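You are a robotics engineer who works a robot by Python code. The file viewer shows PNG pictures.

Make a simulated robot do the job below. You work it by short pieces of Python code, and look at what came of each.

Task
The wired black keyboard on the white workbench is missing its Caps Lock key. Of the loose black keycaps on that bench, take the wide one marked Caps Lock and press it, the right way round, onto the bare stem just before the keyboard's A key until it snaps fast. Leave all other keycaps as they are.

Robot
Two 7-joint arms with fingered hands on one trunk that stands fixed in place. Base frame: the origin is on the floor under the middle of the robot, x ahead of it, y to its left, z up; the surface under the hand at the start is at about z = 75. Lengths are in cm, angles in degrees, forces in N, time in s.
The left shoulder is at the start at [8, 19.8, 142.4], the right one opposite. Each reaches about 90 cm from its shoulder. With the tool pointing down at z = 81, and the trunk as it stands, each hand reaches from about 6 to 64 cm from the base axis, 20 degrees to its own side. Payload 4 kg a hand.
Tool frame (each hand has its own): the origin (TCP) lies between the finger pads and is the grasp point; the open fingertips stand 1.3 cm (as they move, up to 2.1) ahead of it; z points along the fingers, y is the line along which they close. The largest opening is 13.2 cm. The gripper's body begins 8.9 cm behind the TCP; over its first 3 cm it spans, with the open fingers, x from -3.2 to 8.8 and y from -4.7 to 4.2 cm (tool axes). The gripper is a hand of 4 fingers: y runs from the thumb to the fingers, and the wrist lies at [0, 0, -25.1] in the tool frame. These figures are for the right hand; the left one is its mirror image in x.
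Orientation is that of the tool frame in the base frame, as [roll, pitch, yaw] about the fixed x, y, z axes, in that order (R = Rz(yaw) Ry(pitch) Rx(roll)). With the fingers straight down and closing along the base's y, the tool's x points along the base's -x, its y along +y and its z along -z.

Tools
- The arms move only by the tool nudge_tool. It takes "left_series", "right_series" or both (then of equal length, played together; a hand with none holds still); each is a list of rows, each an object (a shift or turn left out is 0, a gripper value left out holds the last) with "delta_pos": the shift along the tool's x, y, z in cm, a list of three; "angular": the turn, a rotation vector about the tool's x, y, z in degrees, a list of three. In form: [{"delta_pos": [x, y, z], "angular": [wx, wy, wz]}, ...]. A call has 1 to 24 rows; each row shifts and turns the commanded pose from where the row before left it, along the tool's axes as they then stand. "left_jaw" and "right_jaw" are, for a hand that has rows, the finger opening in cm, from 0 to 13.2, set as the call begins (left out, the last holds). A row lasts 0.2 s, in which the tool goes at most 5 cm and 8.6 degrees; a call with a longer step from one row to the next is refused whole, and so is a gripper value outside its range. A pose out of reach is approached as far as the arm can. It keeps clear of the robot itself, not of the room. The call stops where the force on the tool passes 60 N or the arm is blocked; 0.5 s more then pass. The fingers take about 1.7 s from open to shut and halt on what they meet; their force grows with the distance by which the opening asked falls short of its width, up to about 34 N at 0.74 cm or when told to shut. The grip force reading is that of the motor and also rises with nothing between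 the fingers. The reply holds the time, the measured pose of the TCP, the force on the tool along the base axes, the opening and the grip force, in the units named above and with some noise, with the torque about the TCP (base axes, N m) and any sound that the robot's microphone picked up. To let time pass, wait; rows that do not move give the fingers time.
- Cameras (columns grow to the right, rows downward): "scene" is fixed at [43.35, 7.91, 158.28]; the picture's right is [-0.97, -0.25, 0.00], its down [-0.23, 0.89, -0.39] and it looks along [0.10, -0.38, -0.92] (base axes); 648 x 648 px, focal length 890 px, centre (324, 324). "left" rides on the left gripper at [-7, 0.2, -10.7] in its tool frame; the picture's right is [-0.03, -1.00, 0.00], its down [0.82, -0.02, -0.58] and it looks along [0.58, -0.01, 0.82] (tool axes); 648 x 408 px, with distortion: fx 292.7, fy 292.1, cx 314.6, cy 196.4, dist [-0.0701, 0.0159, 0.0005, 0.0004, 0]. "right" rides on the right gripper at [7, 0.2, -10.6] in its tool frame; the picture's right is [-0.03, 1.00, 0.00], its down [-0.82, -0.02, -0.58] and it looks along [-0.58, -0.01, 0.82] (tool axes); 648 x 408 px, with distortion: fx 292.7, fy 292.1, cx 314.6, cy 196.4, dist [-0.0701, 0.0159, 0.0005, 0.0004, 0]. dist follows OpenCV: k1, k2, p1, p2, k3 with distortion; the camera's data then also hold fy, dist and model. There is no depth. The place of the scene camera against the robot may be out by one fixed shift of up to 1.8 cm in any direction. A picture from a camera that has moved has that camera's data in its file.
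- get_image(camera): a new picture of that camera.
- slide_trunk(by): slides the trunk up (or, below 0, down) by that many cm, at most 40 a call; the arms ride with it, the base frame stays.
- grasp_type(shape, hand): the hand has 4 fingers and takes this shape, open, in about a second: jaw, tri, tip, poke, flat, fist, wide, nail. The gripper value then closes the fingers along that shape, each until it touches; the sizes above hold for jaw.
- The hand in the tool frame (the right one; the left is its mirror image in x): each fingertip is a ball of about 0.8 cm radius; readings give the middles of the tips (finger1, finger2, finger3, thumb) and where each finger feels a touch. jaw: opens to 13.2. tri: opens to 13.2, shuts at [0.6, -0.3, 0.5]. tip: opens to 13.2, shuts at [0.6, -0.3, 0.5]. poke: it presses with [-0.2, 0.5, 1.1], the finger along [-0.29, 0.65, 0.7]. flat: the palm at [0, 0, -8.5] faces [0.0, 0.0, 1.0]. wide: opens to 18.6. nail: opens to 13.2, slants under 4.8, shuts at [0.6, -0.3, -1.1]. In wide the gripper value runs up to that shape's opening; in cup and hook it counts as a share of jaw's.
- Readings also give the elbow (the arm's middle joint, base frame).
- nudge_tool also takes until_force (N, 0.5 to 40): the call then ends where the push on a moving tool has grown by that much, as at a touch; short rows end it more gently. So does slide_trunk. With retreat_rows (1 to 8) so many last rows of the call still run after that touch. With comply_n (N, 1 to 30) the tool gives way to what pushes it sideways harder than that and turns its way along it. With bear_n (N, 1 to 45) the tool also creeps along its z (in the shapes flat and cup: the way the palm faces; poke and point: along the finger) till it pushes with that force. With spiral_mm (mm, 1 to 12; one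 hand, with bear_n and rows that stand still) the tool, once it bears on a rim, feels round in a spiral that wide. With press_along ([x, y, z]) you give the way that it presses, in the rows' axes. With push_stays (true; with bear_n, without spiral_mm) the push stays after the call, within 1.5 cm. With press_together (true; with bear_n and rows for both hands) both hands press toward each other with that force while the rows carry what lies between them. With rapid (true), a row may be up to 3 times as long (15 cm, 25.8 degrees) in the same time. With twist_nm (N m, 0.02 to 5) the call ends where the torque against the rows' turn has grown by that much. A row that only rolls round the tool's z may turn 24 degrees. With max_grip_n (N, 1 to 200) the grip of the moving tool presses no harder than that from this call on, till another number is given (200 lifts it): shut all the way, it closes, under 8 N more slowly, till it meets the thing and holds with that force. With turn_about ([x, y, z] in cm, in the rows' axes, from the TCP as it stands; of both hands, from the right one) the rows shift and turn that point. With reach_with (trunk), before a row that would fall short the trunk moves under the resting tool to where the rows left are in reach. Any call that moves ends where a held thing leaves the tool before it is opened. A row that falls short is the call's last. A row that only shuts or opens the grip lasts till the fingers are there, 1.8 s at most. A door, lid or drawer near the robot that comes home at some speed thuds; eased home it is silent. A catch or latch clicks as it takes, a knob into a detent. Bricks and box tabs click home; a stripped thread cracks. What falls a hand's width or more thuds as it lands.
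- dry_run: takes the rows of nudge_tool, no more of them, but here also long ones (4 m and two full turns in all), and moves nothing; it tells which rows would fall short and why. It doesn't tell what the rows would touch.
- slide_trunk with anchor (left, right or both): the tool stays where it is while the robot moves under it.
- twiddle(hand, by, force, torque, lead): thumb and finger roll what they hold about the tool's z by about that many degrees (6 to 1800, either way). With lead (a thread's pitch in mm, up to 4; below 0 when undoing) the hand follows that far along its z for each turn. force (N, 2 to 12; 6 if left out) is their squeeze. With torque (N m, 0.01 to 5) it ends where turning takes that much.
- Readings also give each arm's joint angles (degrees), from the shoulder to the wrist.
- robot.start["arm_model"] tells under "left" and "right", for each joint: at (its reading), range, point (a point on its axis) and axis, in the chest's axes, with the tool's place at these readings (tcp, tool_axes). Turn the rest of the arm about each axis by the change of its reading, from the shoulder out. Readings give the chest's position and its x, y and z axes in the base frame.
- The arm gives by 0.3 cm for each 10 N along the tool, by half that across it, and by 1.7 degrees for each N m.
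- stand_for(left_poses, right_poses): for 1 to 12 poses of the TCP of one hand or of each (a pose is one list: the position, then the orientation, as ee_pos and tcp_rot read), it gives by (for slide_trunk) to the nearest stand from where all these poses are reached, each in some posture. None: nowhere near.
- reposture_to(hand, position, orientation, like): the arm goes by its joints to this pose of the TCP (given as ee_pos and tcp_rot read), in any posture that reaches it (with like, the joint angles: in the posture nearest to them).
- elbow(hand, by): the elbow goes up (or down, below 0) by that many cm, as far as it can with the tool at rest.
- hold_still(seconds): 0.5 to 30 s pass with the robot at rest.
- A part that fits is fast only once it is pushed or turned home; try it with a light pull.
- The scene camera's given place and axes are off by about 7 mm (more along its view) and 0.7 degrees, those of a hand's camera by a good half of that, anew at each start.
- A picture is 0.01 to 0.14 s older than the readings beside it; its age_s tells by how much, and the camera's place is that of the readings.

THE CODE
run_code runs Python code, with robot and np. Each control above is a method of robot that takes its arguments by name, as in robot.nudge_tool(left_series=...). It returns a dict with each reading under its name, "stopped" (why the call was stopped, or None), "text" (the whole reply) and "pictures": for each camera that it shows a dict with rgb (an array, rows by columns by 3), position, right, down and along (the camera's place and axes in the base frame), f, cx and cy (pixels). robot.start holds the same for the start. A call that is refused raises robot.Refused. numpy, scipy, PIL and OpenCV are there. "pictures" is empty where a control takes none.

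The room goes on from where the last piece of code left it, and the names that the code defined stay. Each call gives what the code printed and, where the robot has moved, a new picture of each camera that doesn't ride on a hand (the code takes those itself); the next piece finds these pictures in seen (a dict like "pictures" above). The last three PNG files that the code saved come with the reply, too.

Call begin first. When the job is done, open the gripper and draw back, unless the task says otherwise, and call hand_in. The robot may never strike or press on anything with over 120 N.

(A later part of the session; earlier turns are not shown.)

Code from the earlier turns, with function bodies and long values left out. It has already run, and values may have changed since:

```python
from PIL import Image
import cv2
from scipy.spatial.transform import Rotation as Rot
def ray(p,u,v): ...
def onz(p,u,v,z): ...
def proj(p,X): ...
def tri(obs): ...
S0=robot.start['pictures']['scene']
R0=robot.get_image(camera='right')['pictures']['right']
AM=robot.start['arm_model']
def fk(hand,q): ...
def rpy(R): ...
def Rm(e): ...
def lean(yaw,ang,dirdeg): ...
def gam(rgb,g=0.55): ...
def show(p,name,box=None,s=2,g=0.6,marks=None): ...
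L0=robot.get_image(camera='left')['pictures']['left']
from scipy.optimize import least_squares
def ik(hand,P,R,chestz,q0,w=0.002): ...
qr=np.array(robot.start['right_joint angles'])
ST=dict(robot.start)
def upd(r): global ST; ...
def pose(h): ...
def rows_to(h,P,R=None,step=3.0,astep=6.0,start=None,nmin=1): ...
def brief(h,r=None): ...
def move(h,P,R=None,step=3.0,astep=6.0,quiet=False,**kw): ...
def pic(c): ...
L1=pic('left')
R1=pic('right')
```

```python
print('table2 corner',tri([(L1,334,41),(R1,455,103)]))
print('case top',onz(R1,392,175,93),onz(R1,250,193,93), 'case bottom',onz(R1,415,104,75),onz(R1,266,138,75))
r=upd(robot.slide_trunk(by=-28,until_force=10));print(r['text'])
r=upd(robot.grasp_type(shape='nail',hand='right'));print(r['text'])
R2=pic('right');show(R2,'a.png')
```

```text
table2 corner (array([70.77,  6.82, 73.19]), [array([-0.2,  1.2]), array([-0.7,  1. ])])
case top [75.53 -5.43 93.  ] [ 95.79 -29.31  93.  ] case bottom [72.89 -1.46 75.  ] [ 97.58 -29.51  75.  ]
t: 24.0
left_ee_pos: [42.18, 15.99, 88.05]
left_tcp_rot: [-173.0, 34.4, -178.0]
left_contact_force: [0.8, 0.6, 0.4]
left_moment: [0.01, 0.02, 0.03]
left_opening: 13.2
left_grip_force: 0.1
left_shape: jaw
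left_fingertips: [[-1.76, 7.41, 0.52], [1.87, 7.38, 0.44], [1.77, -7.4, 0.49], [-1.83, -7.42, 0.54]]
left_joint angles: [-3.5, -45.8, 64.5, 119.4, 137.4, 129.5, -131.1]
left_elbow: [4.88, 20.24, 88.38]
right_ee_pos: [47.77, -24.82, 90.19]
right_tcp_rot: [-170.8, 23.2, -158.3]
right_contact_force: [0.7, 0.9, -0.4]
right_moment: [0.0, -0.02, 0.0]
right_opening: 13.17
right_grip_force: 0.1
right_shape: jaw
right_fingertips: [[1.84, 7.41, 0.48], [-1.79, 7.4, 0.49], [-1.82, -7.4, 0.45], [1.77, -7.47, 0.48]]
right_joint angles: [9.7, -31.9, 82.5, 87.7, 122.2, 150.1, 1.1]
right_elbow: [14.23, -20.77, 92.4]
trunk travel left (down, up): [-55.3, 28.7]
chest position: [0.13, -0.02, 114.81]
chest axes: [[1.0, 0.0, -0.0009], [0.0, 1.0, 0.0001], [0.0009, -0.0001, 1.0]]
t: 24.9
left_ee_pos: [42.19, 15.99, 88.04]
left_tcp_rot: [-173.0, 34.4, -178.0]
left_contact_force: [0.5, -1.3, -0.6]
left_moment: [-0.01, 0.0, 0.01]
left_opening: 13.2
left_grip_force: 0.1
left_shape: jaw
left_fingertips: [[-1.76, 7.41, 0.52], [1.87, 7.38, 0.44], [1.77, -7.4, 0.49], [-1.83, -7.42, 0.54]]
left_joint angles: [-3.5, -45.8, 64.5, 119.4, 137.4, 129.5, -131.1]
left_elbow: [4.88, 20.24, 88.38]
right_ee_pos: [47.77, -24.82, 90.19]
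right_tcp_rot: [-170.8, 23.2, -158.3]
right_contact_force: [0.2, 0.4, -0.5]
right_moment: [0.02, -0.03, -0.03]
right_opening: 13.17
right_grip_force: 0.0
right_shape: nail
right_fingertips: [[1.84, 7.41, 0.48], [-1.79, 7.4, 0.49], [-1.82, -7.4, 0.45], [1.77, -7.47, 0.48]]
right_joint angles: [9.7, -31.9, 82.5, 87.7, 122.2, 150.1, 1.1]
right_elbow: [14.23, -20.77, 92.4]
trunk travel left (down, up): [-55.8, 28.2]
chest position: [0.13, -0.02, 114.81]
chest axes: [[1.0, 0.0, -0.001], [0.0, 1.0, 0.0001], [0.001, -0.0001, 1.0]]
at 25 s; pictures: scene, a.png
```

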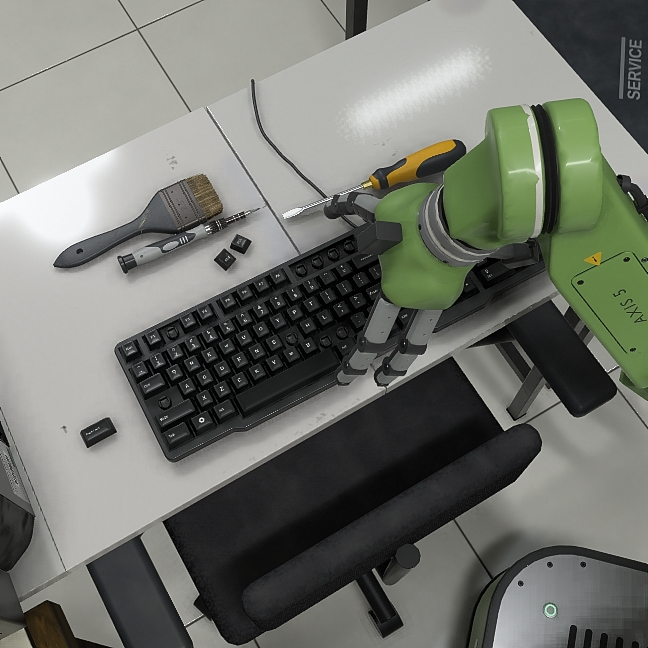

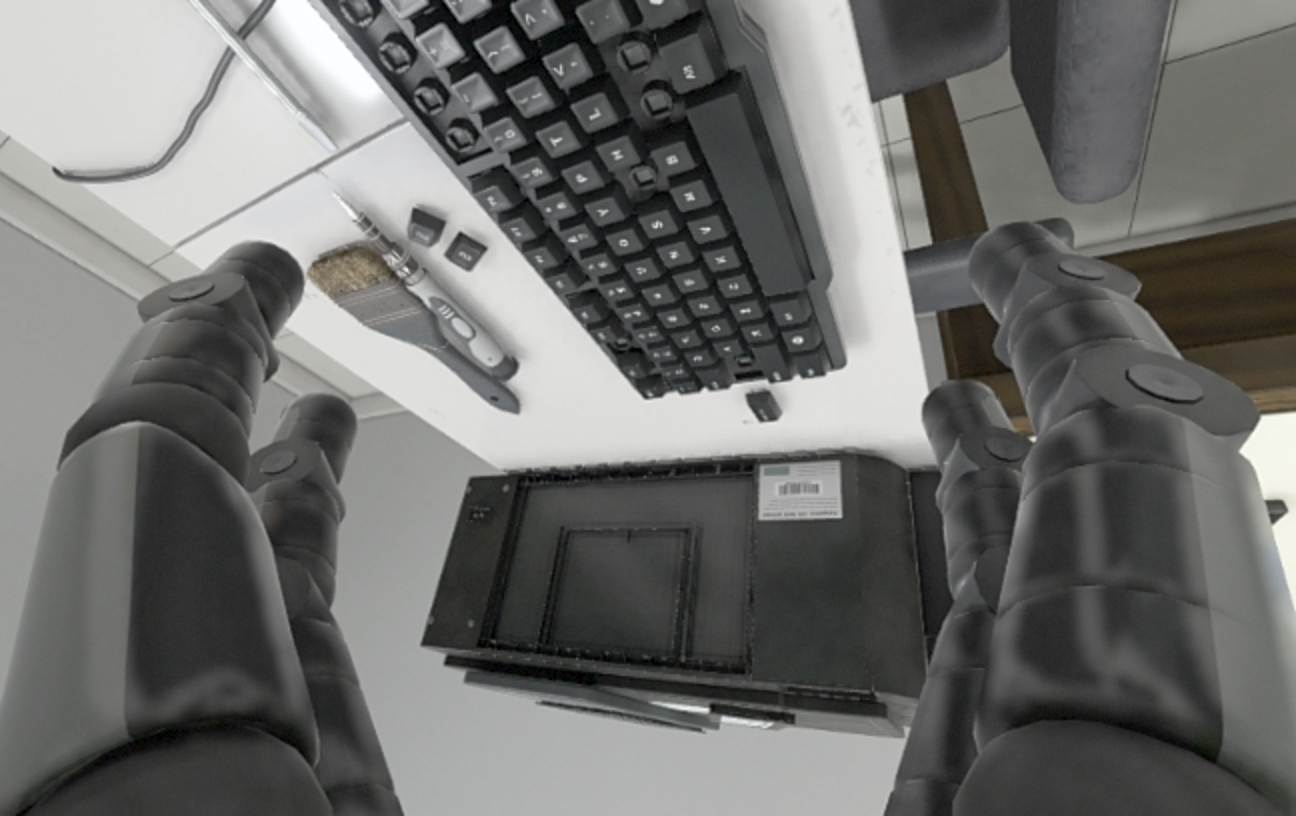

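```python
def jaw(h,w,n=2,**kw):
    r=upd(robot.nudge_tool(**{h+'_series':[{}]*n,h+'_jaw':w},**kw));return r
def Rtool(yaw,pitch):  # fingers lean toward tool -x by pitch
    return Rm([180,0,yaw])@Rot.from_euler('y',-pitch,degrees=True).as_matrix()
print(Rtool(223,8))
move('right',[60,-17,88],Rtool(223,8))
R3=pic('right');show(R3,'a.png')
jaw('right',2.5,8);print(ST['right_fingertips'],ST['right_opening'])
R4=pic('right');show(R4,'b.png')
upd(robot.grasp_type(shape='tip',hand='right'))
jaw('right',2.5,8);print(ST['right_fingertips'],ST['right_opening'])
R5=pic('right');show(R5,'c.png')
```

```text
[[-0.72 -0.68  0.1 ]
 [-0.68  0.73  0.09]
 [-0.14  0.   -0.99]]
right pos [59.72, -16.93, 87.9] rot [179.9, 8.0, -136.8] F [0.5, -0.3, 0.2] open 13.17 grip 0.0 q [-0.4, 12.8, 71.9, 35.2, 123.8, 150.5, -12.3] stop None
[[1.81, 2.06, -1.05], [-1.87, 2.04, -1.12], [-1.83, -2.03, -1.16], [1.79, -2.05, -1.08]] 2.31
[[1.86, 2.01, 0.43], [-1.82, 1.97, 0.55], [-1.82, -2.0, 0.56], [1.81, -1.99, 0.51]] 2.63
at 36 s; pictures: scene, a.png, b.png, c.png
```

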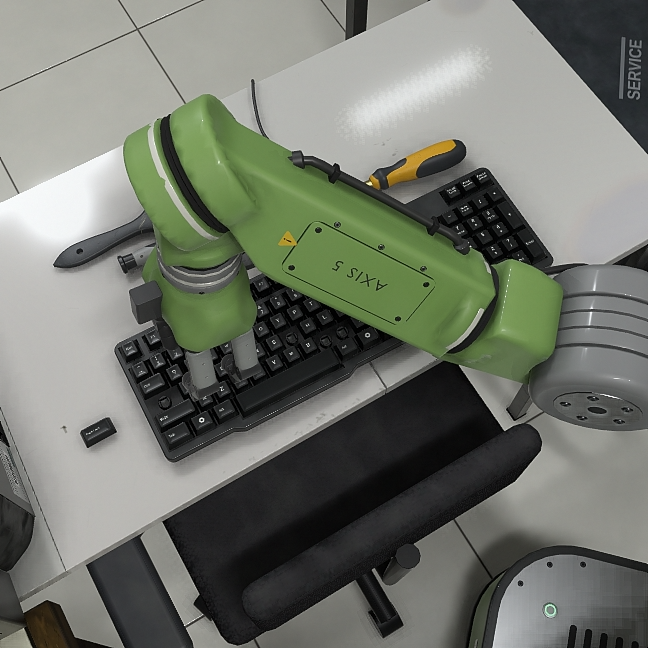

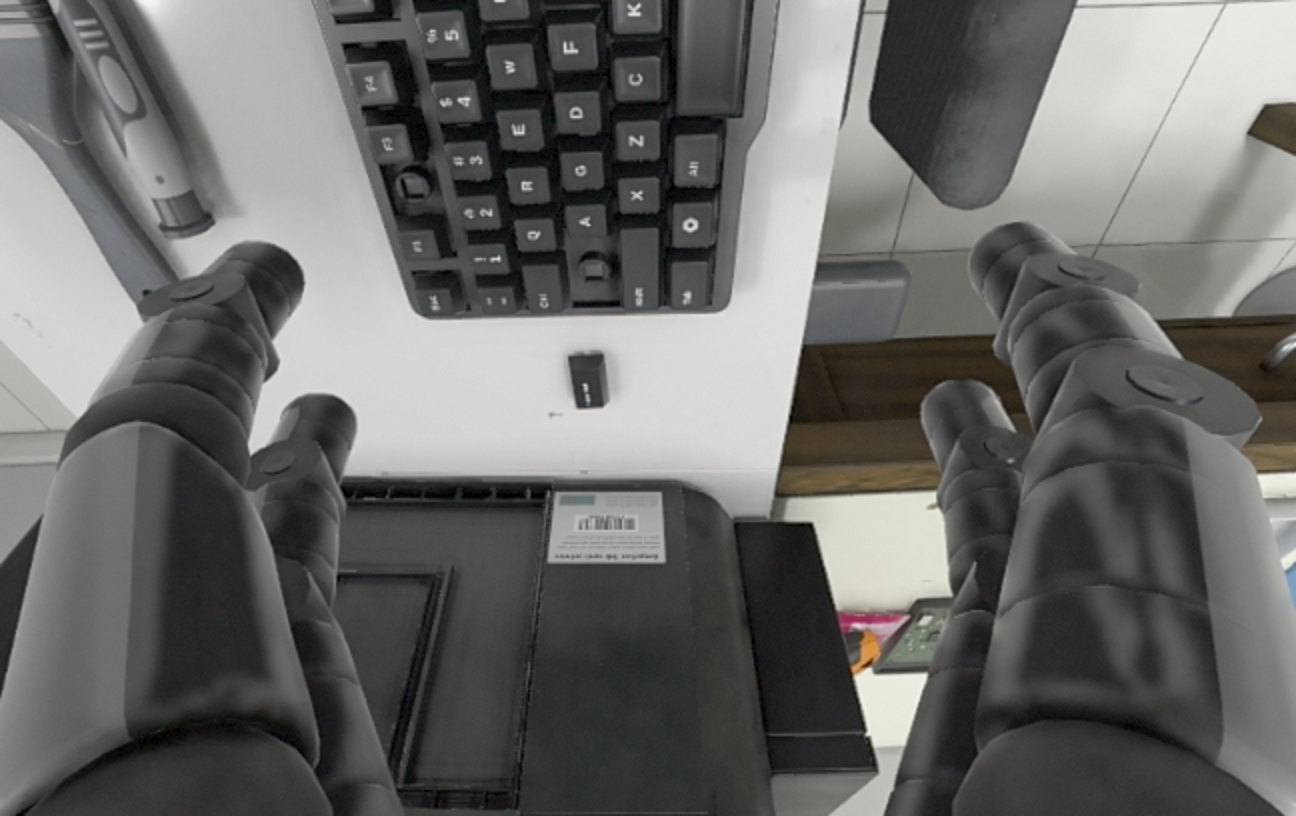

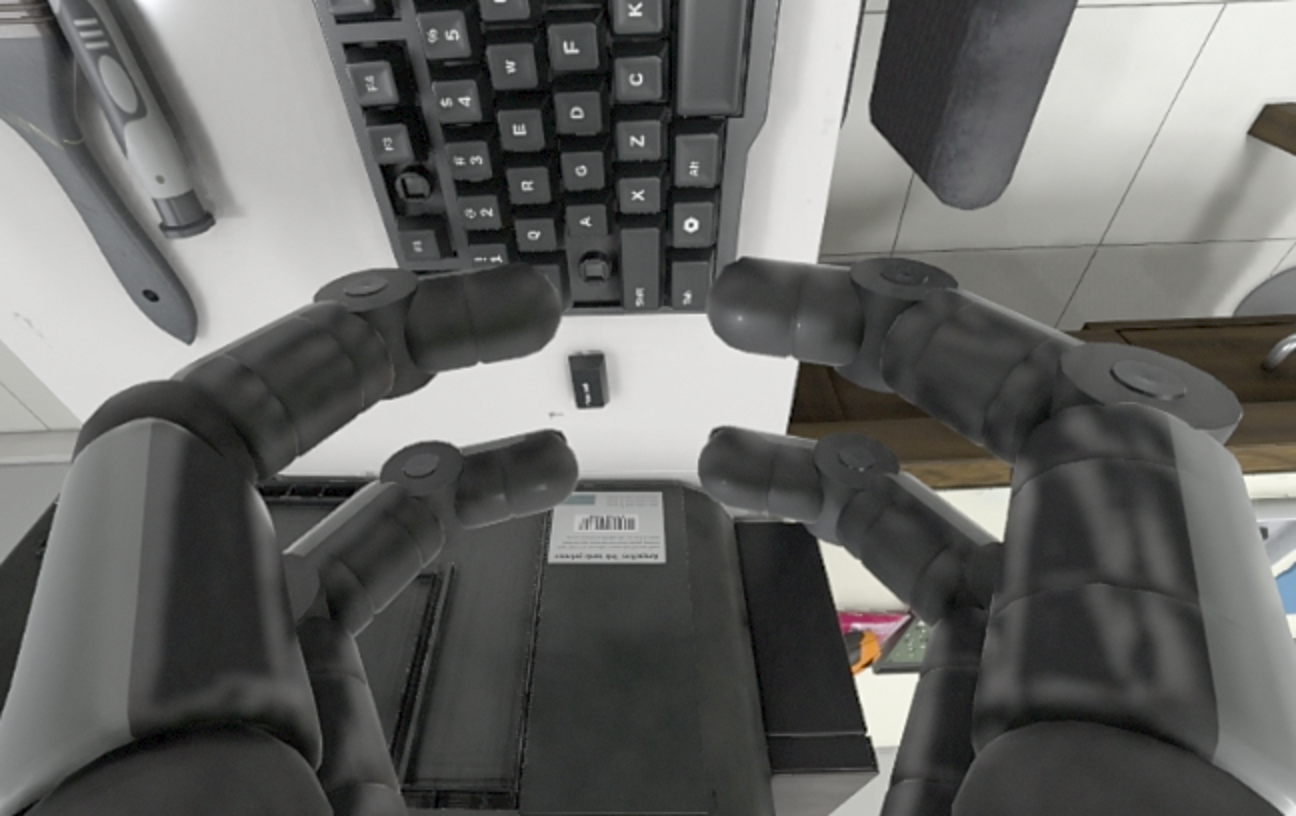

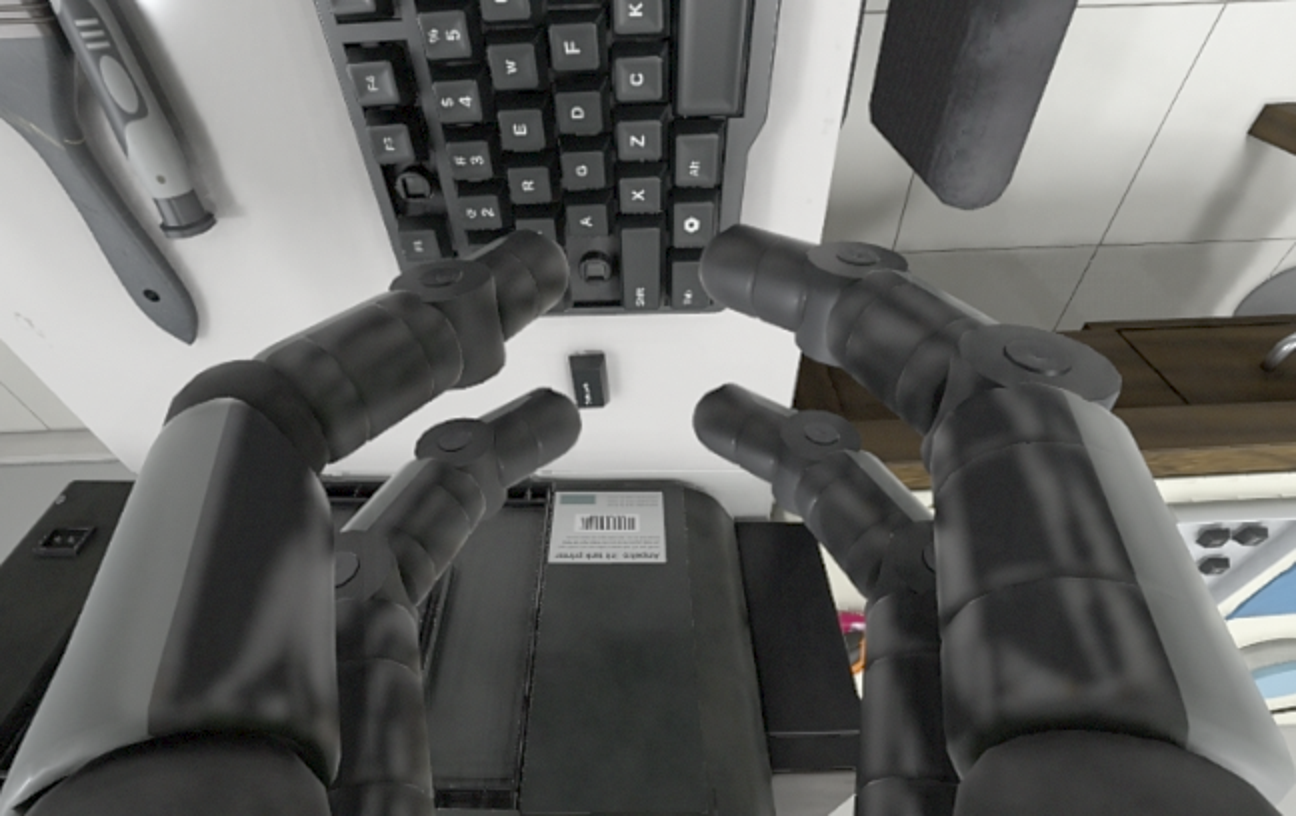

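```python
jaw('right',10,6)
V=[R3]
for P,R in [([63,-14,85],Rtool(223,0)),([65,-16,84],Rtool(223,0)),([61,-12,84],Rtool(223,0))]:
    move('right',P,R);upd(robot.hold_still(seconds=0.5));V.append(pic('right'))
for i,n in enumerate('abc'): show(V[i+1],n+'.png')
```

```text
right pos [63.14, -14.19, 85.08] rot [-180.0, 0.2, -136.6] F [0.2, 0.5, 0.6] open 9.79 grip 0.1 q [-5.7, 30.0, 54.9, 27.0, 121.9, 145.5, -5.7] stop None
right pos [65.21, -15.97, 83.98] rot [179.6, -0.2, -137.3] F [0.4, 0.5, 0.4] open 9.79 grip 0.1 q [-3.8, 36.5, 46.1, 26.6, 125.4, 141.0, -3.6] stop None
right pos [60.88, -11.43, 84.05] rot [-179.6, 0.0, -137.4] F [0.8, 1.0, -1.0] open 9.79 grip 0.0 q [-9.0, 23.2, 59.0, 30.7, 119.7, 147.7, -3.8] stop None
at 42 s; pictures: scene, a.png, b.png, c.png
```

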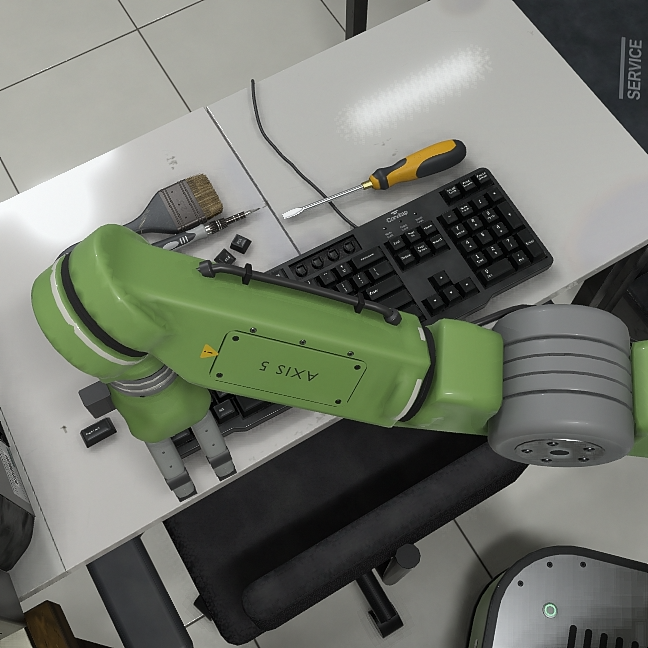

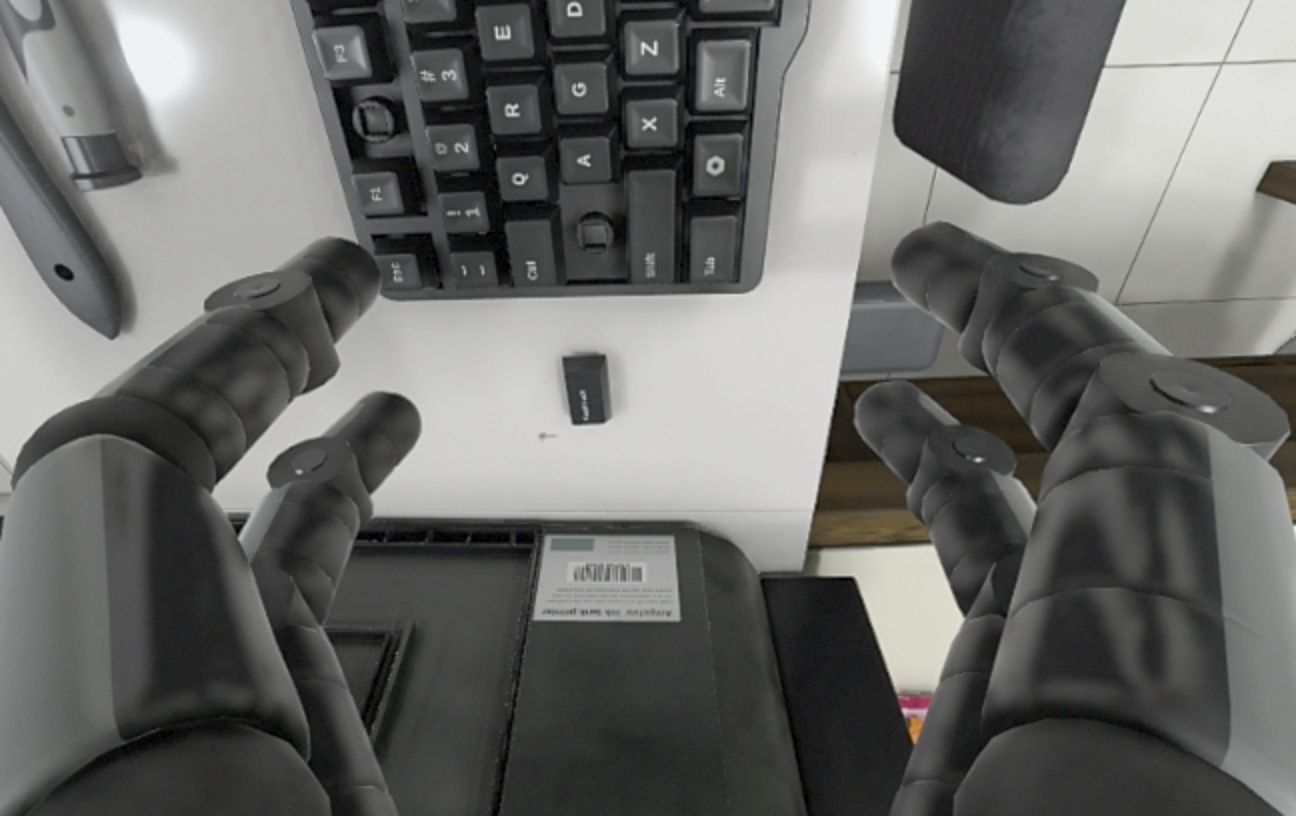

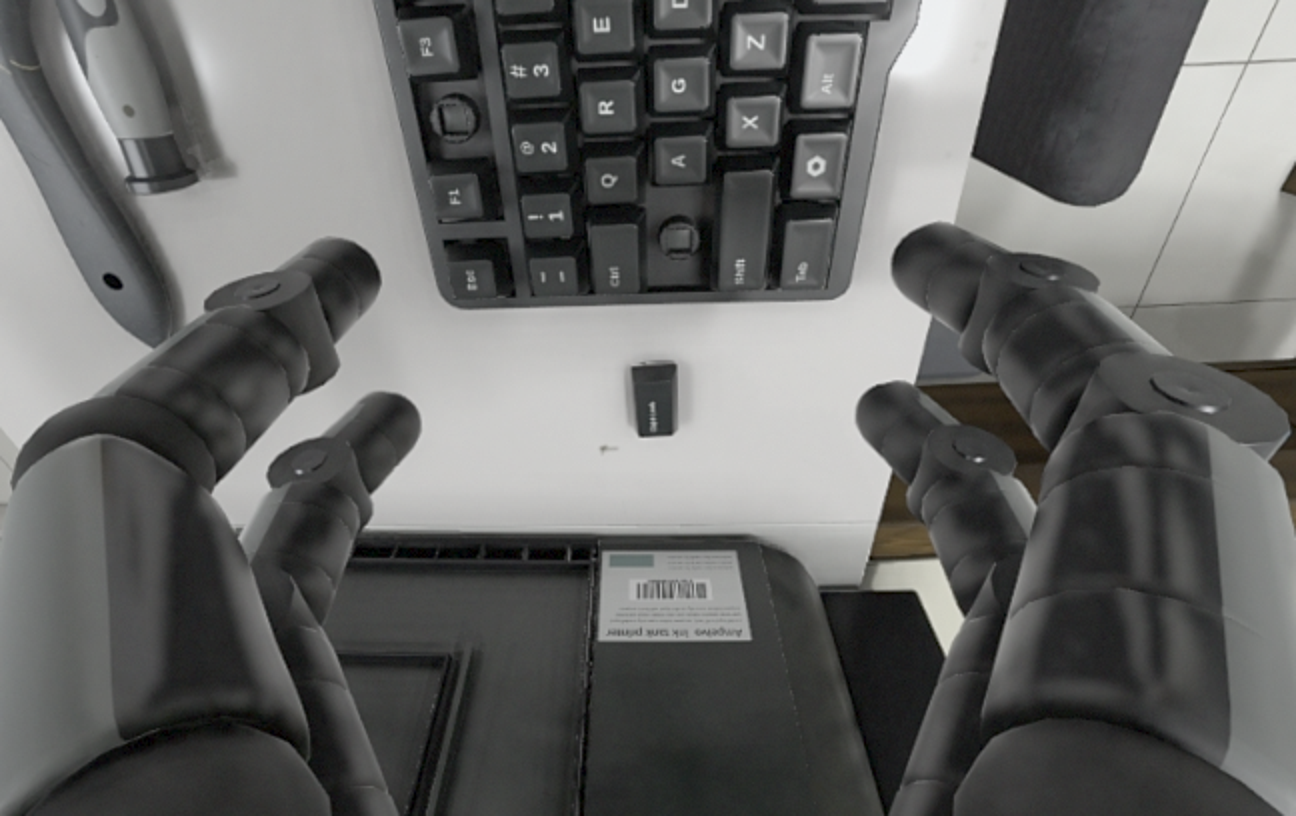

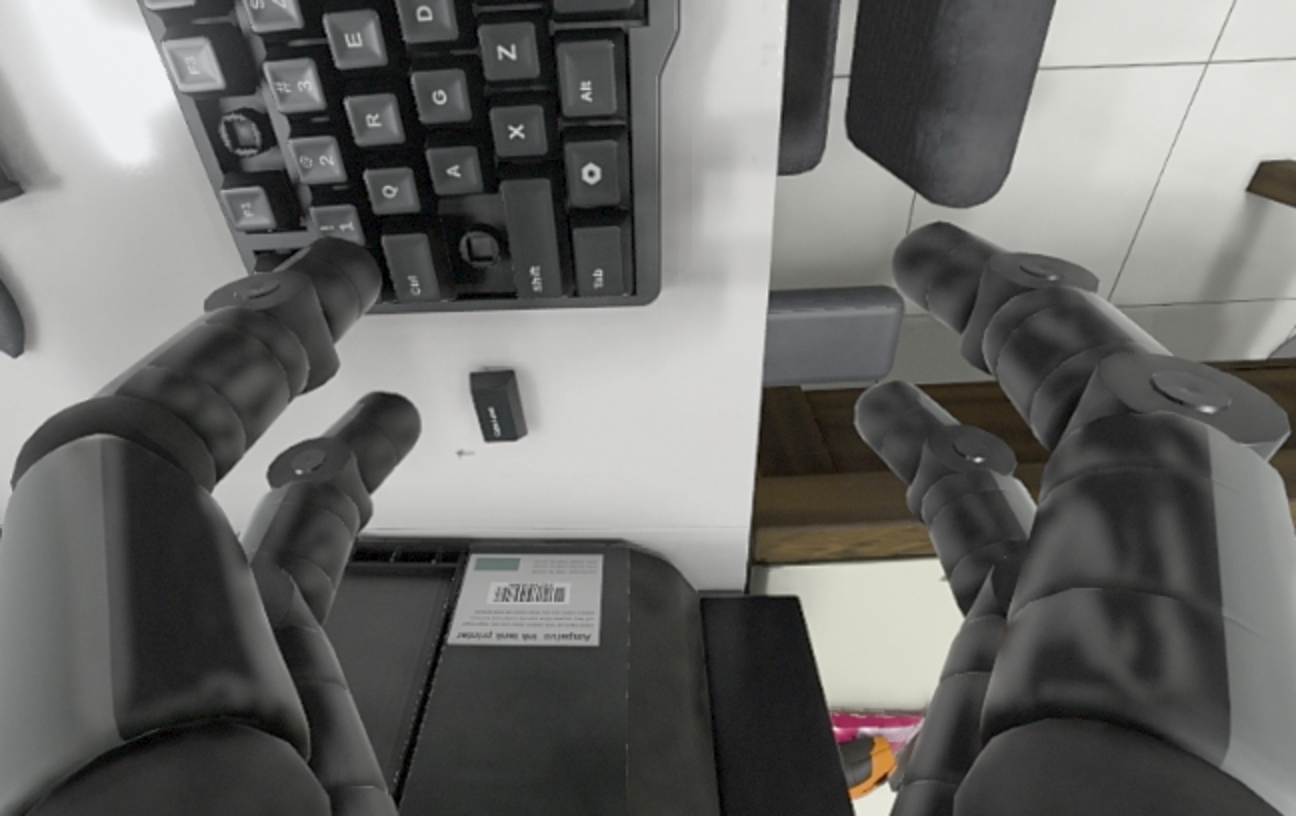

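```python
def h2(u,v): return (u/2-.25,v/2-.25)
def cen(p,u,v,r=5):
    g=p['rgb'].astype(float).mean(2)
    for _ in range(2):
        x0,y0=int(round(u)),int(round(v));w=g[y0-r:y0+r+1,x0-r:x0+r+1]
        t=np.median(w)+0.35*(w.max()-np.median(w));m=np.clip(w-t,0,None)
        yy,xx=np.mgrid[-r:r+1,-r:r+1];u=x0+(m*xx).sum()/m.sum();v=y0+(m*yy).sum()/m.sum()
    return u,v
feat={'A':[(586,221),(583,160),(679,161),(454,171)],'Q':[(534,234),(520,178),(609,180),(391,191)],'X':[(637,196),(649,123),(750,122),(517,131)],
'G':[(582,171),(579,89),(679,85),(440,97)],'R':[(527,185),(512,109),(606,107),(374,120)],'Z':[(636,141),(649,48),(757,42),(507,52)],'win':[(691,225),(715,165),(816,165),(591,174)],
'E':[(519,130),(503,32),(602,24),(354,40)],'shift':[(640,297),(650,265),(740,271),(536,279)],'ctrl':[(544,300),(532,270),(615,276),(416,284)],'tab':[(687,297),(709,266),(802,271),(599,279)],'caps':[(586,394),(584,405),(653,416),(494,421)]}
PT={}
for k,l in feat.items():
    rr=8 if k in('shift','ctrl','tab','caps') else 6
    ob=[(V[i],*cen(V[i],*h2(*l[i]),rr)) for i in range(4)]
    X,e=tri(ob);PT[k]=X;print(k,X,np.array(e).ravel(),proj(S0,X),proj(L1,X))
print('stem',tri([(V[i],*h2(*uv)) for i,uv in enumerate([(595,265),(595,232),(679,237),(479,245)])]))
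print('mark',tri([(V[i],*h2(*uv)) for i,uv in enumerate([(552,414),(542,436),(604,449),(460,453)])]))
show(V[2],'a.png',(270,60,410,230),7)
show(V[1],'b.png',(230,60,370,230),7)
show(V[3],'c.png',(170,60,310,230),7)
```

```text
A [ 61.98 -16.96  78.05] [-0.3  1.7  0.7 -0.9 -1.6 -1.4  1.3  0. ] [[200.87 372.06]] [[462.84  82.93]]
Q [ 63.66 -18.06  77.99] [-0.6  1.9  0.6 -1.2 -1.4 -1.4  1.6  0.2] [[187.81 357.75]] [[467.6   74.69]]
X [ 59.97 -16.24  78.07] [-0.1  1.9  0.5 -1.1 -1.8 -1.2  1.5 -0.2] [[218.73 383.9 ]] [[459.76  93.2 ]]
G [ 60.61 -18.27  77.97] [-0.2  1.8  0.9 -0.9 -1.9 -1.5  1.3  0. ] [[218.68 363.3 ]] [[469.    90.55]]
R [ 62.27 -19.36  78.01] [-0.   1.8  0.6 -0.9 -1.9 -1.5  1.4  0.1] [[205.58 348.93]] [[474.   82.2]]
Z [ 58.58 -17.54  78.05] [-0.1  1.8  0.5 -1.  -1.8 -1.4  1.5 -0.1] [[236.68 375.  ]] [[466.08 100.83]]
win [ 59.52 -14.04  78.1 ] [-0.1  1.8  0.5 -0.8 -1.7 -1.5  1.2 -0. ] [[216.32 406.42]] [[449.21  94.97]]
E [ 60.87 -20.65  78.03] [-0.4  1.6  0.8 -0.9 -1.6 -1.3  1.5  0.2] [[223.33 340.21]] [[480.34  89.75]]
shift [ 63.01 -13.4   78.17] [-0.2  1.7  0.5 -0.8 -1.4 -0.7  1.  -0.6] [[178.77 403.54]] [[445.79  76.26]]
ctrl [ 65.16 -16.19  79.51] [-0.8 -3.8  1.5  1.7  2.8  1.  -3.7  2.2] [[164.19 366.32]] [[463.29  62.91]]
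tab [ 61.78 -11.91  78.07] [ 0.1  1.6  0.1 -0.2 -1.2 -2.3  1.   0.3] [[186.42 421.86]] [[438.3   82.51]]
caps [ 68.98 -11.71  78.85] [-1.7 -0.9  2.4 -2.5  0.4  2.1 -0.9  1.6] [[111.12 402.78]] [[438.34  42.63]]
stem (array([ 63.75, -15.14,  77.  ]), [array([-0.8,  2.8]), array([ 0.4, -1.2]), array([-1.6, -1.9]), array([ 2.3, -0.5])])
mark (array([ 72.88, -10.63,  75.71]), [array([-0.5,  2.1]), array([ 0.6, -1. ]), array([-0.9, -1.5]), array([ 0.9, -0.1])])
at 42 s; pictures: a.png, b.png, c.png
```

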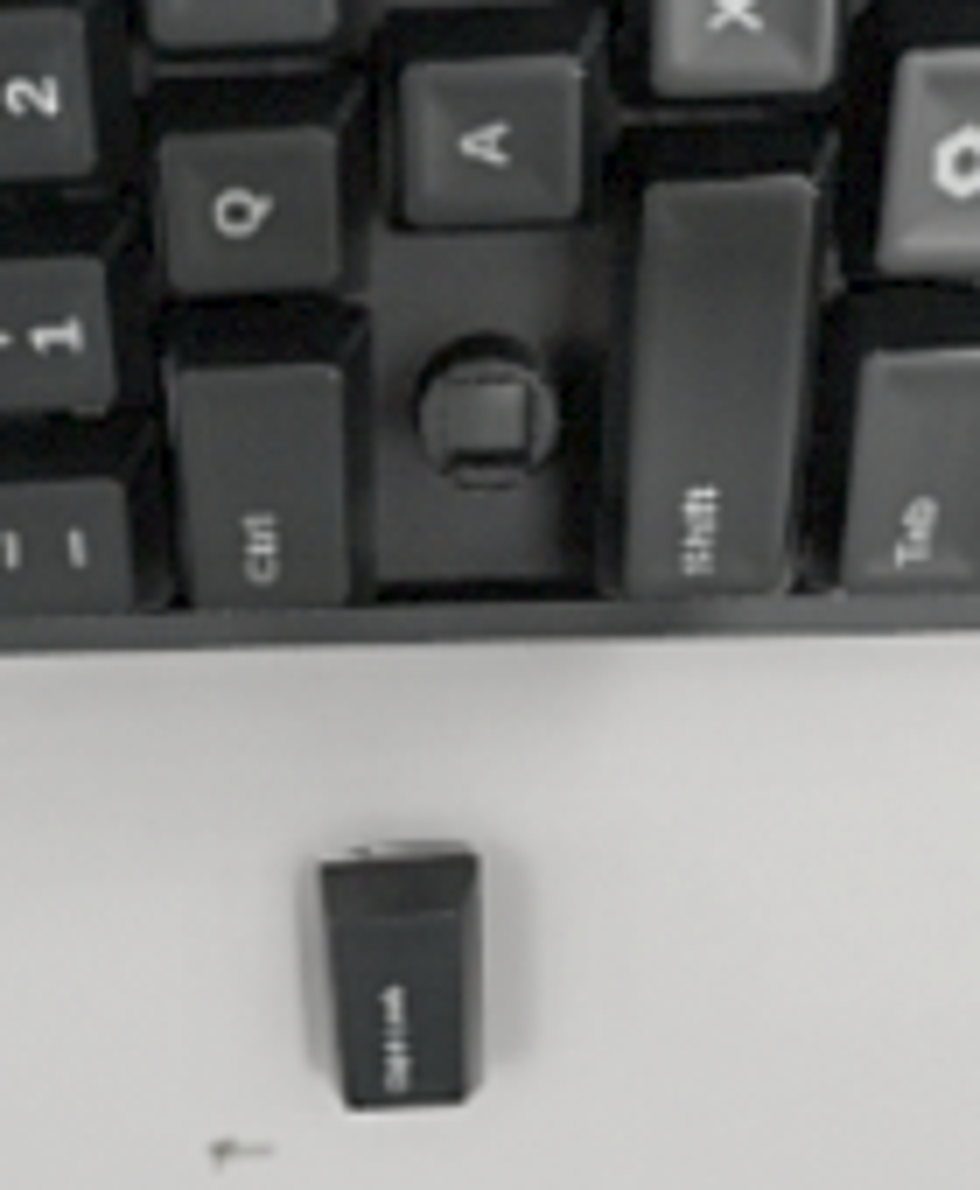

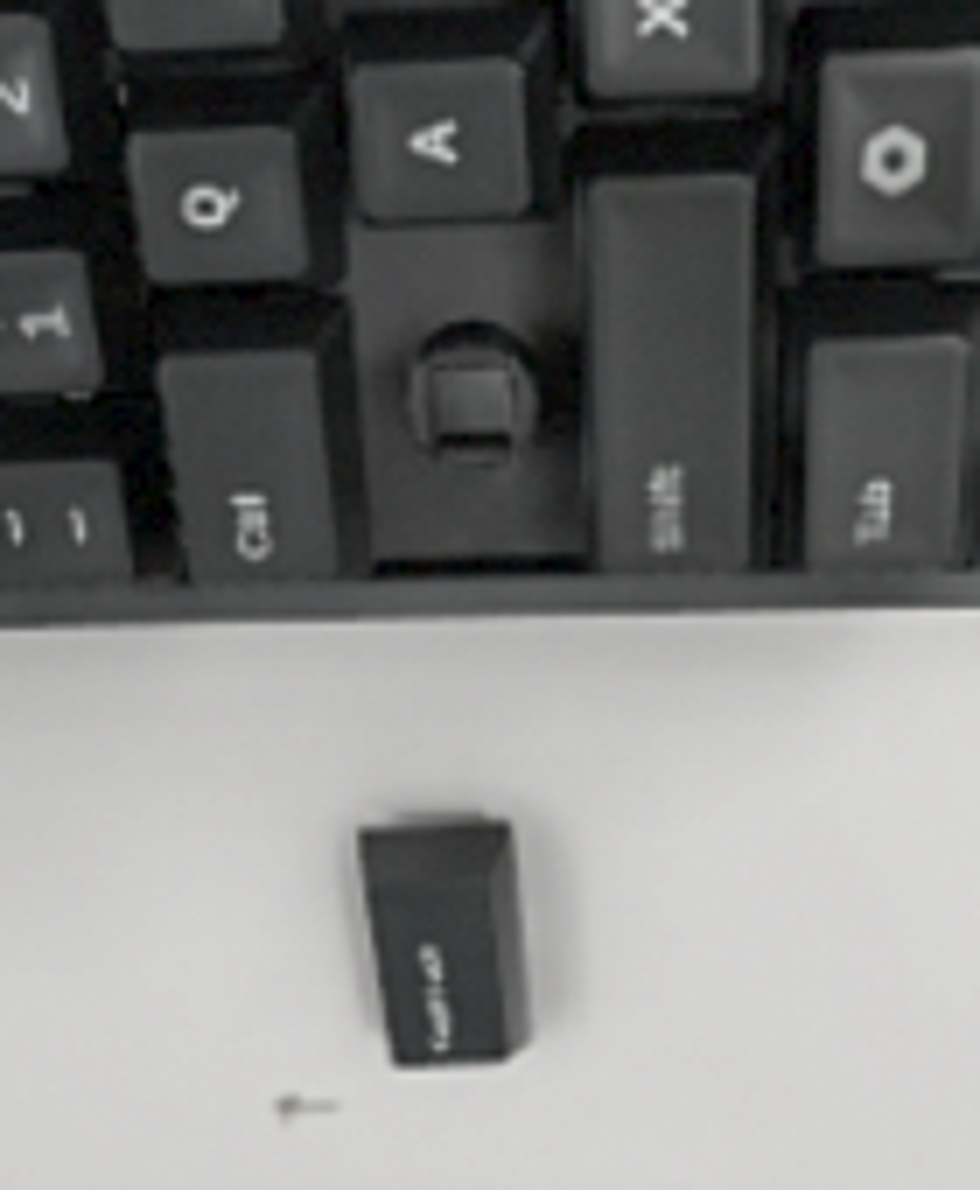

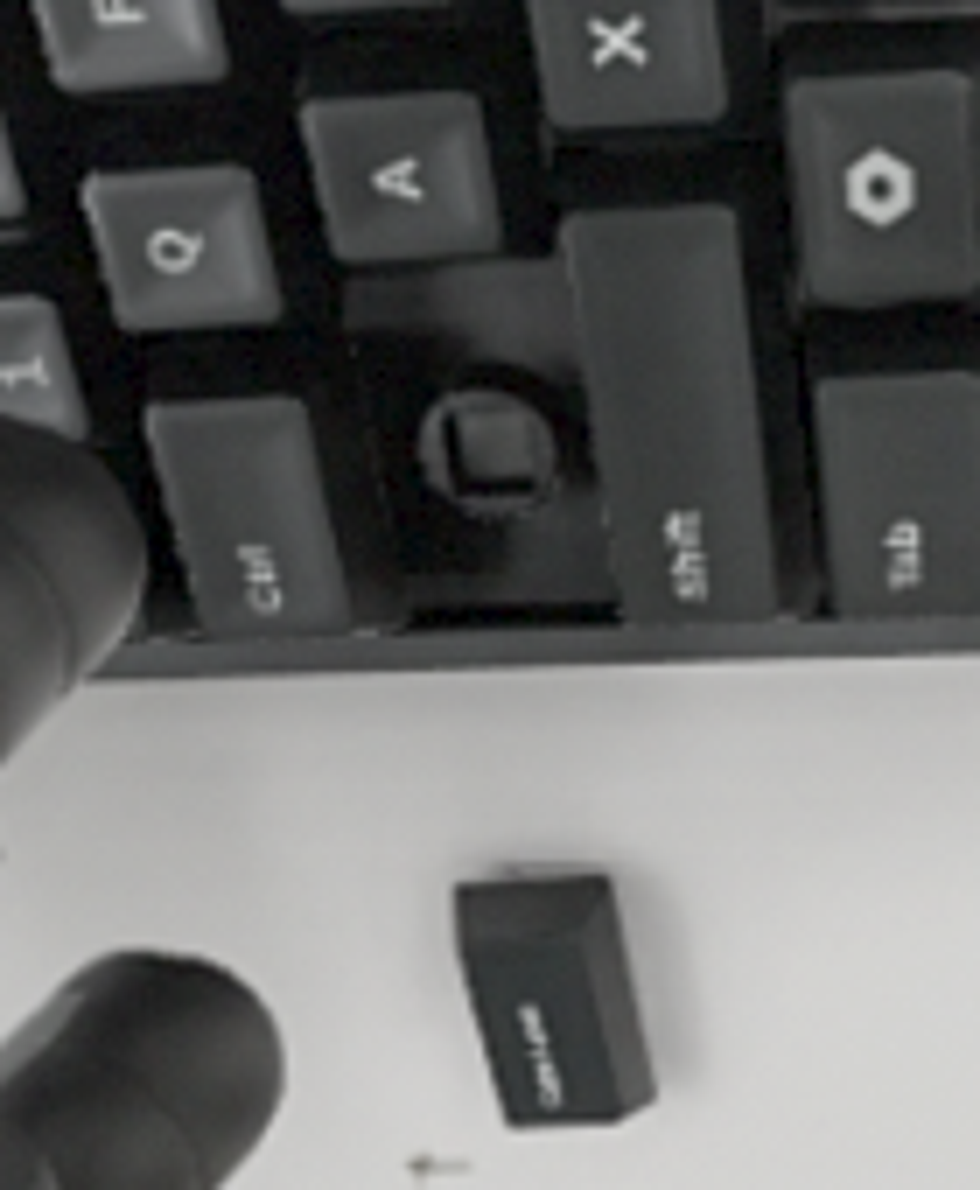

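```python
def camtool(p,h='right'):
    P,R=p['tcp'][h]
    return R.T@(np.array(p['position'])-P), np.array([p['right'],p['down'],p['along']])@R
for p in V+[R5]: print(*camtool(p))
K=np.array([[292.7,0,314.6],[0,292.1,196.4],[0,0,1]]);D=np.array([-0.0701,0.0159,0.0005,0.0004,0])
def pc(c): return cv2.projectPoints(np.atleast_2d(np.array(c,float)),np.zeros(3),np.zeros(3),K,D)[0][:,0]
def sphere_outline(c,r=0.8,n=60):
    d=np.linalg.norm(c);a=c/d;e1=np.cross(a,[0,1,0]);e1/=np.linalg.norm(e1);e2=np.cross(a,e1)
    t=np.linspace(0,2*np.pi,n,endpoint=False);rr=r*np.sqrt(1-(r/d)**2)
    return pc(a*(d-r*r/d)+rr*(np.outer(np.cos(t),e1)+np.outer(np.sin(t),e2)))
def overlay(p,name,box,s,curves,g=0.6,dots=True):
    im=Image.fromarray(gam(p['rgb'],g)).crop(box);im=im.resize((int(im.width*s),int(im.height*s)),Image.BICUBIC);a=np.array(im)
    cols=[(255,0,0),(0,255,0),(0,200,255),(255,255,0),(255,0,255)]
    for i,c in enumerate(curves):
        q=((np.array(c)+.5-box[:2])*s)
        if dots:
            for x,y in q: cv2.circle(a,(int(round(x)),int(round(y))),1,cols[i%5],-1)
        else: cv2.polylines(a,[np.round(q*16).astype(np.int32)],True,cols[i%5],1,cv2.LINE_AA,4)
    Image.fromarray(a).save(name)
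ct,Mt=camtool(V[2])
tips5=np.array([[1.86, 2.01, 0.43], [-1.82, 1.97, 0.55], [-1.82, -2.0, 0.56], [1.81, -1.99, 0.51]])
overlay(R5,'a.png',(230,90,410,250),6,[sphere_outline(Mt@(t-ct)) for t in tips5])
print(ST['right_fingertips'])
overlay(V[3],'b.png',(130,90,510,250),3.4,[sphere_outline(Mt@(t-ct)) for t in np.array(ST['right_fingertips'])])
```

```text
[  6.87   0.23 -10.63] [[-0.03  1.   -0.  ]
 [-0.82 -0.02 -0.58]
 [-0.58 -0.01  0.82]]
[  6.88   0.21 -10.68] [[-0.03  1.    0.  ]
 [-0.82 -0.02 -0.58]
 [-0.58 -0.02  0.82]]
[  6.82   0.45 -10.7 ] [[-0.03  1.    0.  ]
 [-0.82 -0.02 -0.58]
 [-0.58 -0.02  0.82]]
[  7.     0.11 -10.63] [[-0.02  1.   -0.  ]
 [-0.82 -0.02 -0.58]
 [-0.58 -0.01  0.82]]
[  6.88   0.23 -10.63] [[-0.03  1.    0.  ]
 [-0.82 -0.02 -0.58]
 [-0.58 -0.01  0.82]]
[[1.83, 5.8, 0.47], [-1.86, 5.75, 0.47], [-1.8, -5.82, 0.52], [1.92, -5.85, 0.54]]
at 42 s; pictures: a.png, b.png
```

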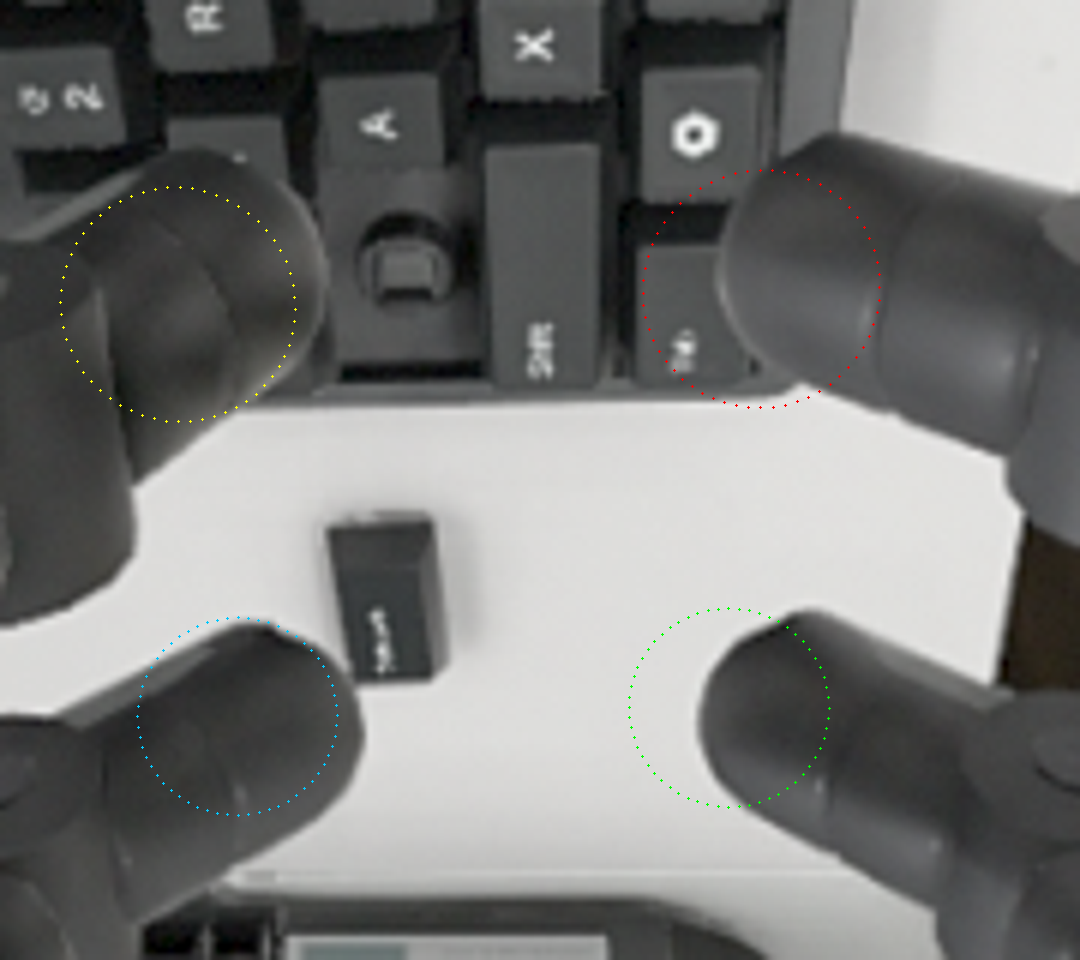

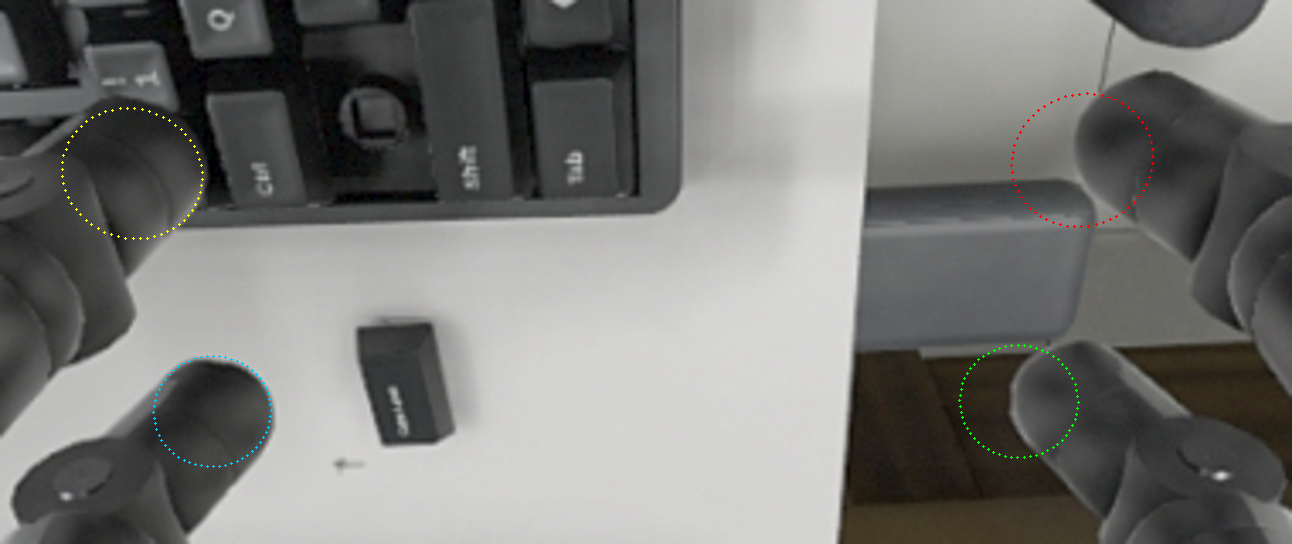

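```python
U=np.array([np.cos(np.radians(223.2)),np.sin(np.radians(223.2)),0]);Vv=np.array([-U[1],U[0],0]);Z=np.array([0,0,1.])
O=np.array([63.8,-15.15,0])
def uvz(X): X=np.array(X)-O;return np.array([X@U,X@Vv,X[...,2]]).T
def base(u,v,z): return O+u*U+v*Vv+z*Z
lab=[[(553,492),(663,492),(665,563),(548,564)],[(544,534),(675,535),(680,621),(533,620)],[(600,551),(737,551),(751,641),(598,641)],[(470,555),(603,555),(599,645),(448,645)]]
for j in range(4):
    X,e=tri([(V[i],*h2(*lab[i][j])) for i in range(4)]);print(uvz(X),np.abs(e).max())
for uv in [(316,183),(338,182)]: print('cap near corners',uvz(onz(V[2],*uv,75.6)))
print('cap far top',uvz(onz(V[2],327,218,76.6)))
print(Vv)
RG=Rtool(223.2,12)
move('right',base(-6.5,0,83),RG)
CAL=[]
for w in [6,4,2.5,1.4]:
    jaw('right',w,4);p=pic('right');p['tips']=np.array(ST['right_fingertips']);p['open']=ST['right_opening'];CAL.append(p);print(p['tips'].ravel(),p['open'])
show(CAL[0],'a.png');show(CAL[3],'b.png',(230,90,410,250),6)
```

```text
[-15.11   3.37  76.75] 1.8
[-14.87  -2.98  77.09] 1.9
[-15.07  -2.93  81.54] 1.9
[-14.91   3.21  81.56] 1.7
cap near corners [-5.79  1.5  75.6 ]
cap near corners [-5.76 -0.21 75.6 ]
cap far top [-8.53  0.71 76.6 ]
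[ 0.68 -0.73  0.  ]
right pos [68.65, -10.7, 83.05] rot [179.3, 11.6, -136.6] F [0.1, -0.5, -0.1] open 9.79 grip 0.0 q [-5.4, 37.5, 35.5, 38.3, 142.1, 128.0, 8.4] stop None
[ 1.84  3.76  0.46 -1.74  3.86  0.48 -1.84 -3.86  0.57  1.81 -3.77  0.47] 5.94
[ 1.77  2.72  0.52 -1.8   2.74  0.52 -1.81 -2.77  0.48  1.84 -2.84  0.55] 4.07
[ 1.81  1.99  0.47 -1.83  2.03  0.51 -1.82 -2.05  0.55  1.81 -2.01  0.56] 2.61
[ 1.79  1.46  0.54 -1.84  1.4   0.46 -1.74 -1.58  0.52  1.83 -1.47  0.5 ] 1.3
at 49 s; pictures: scene, a.png, b.png
```

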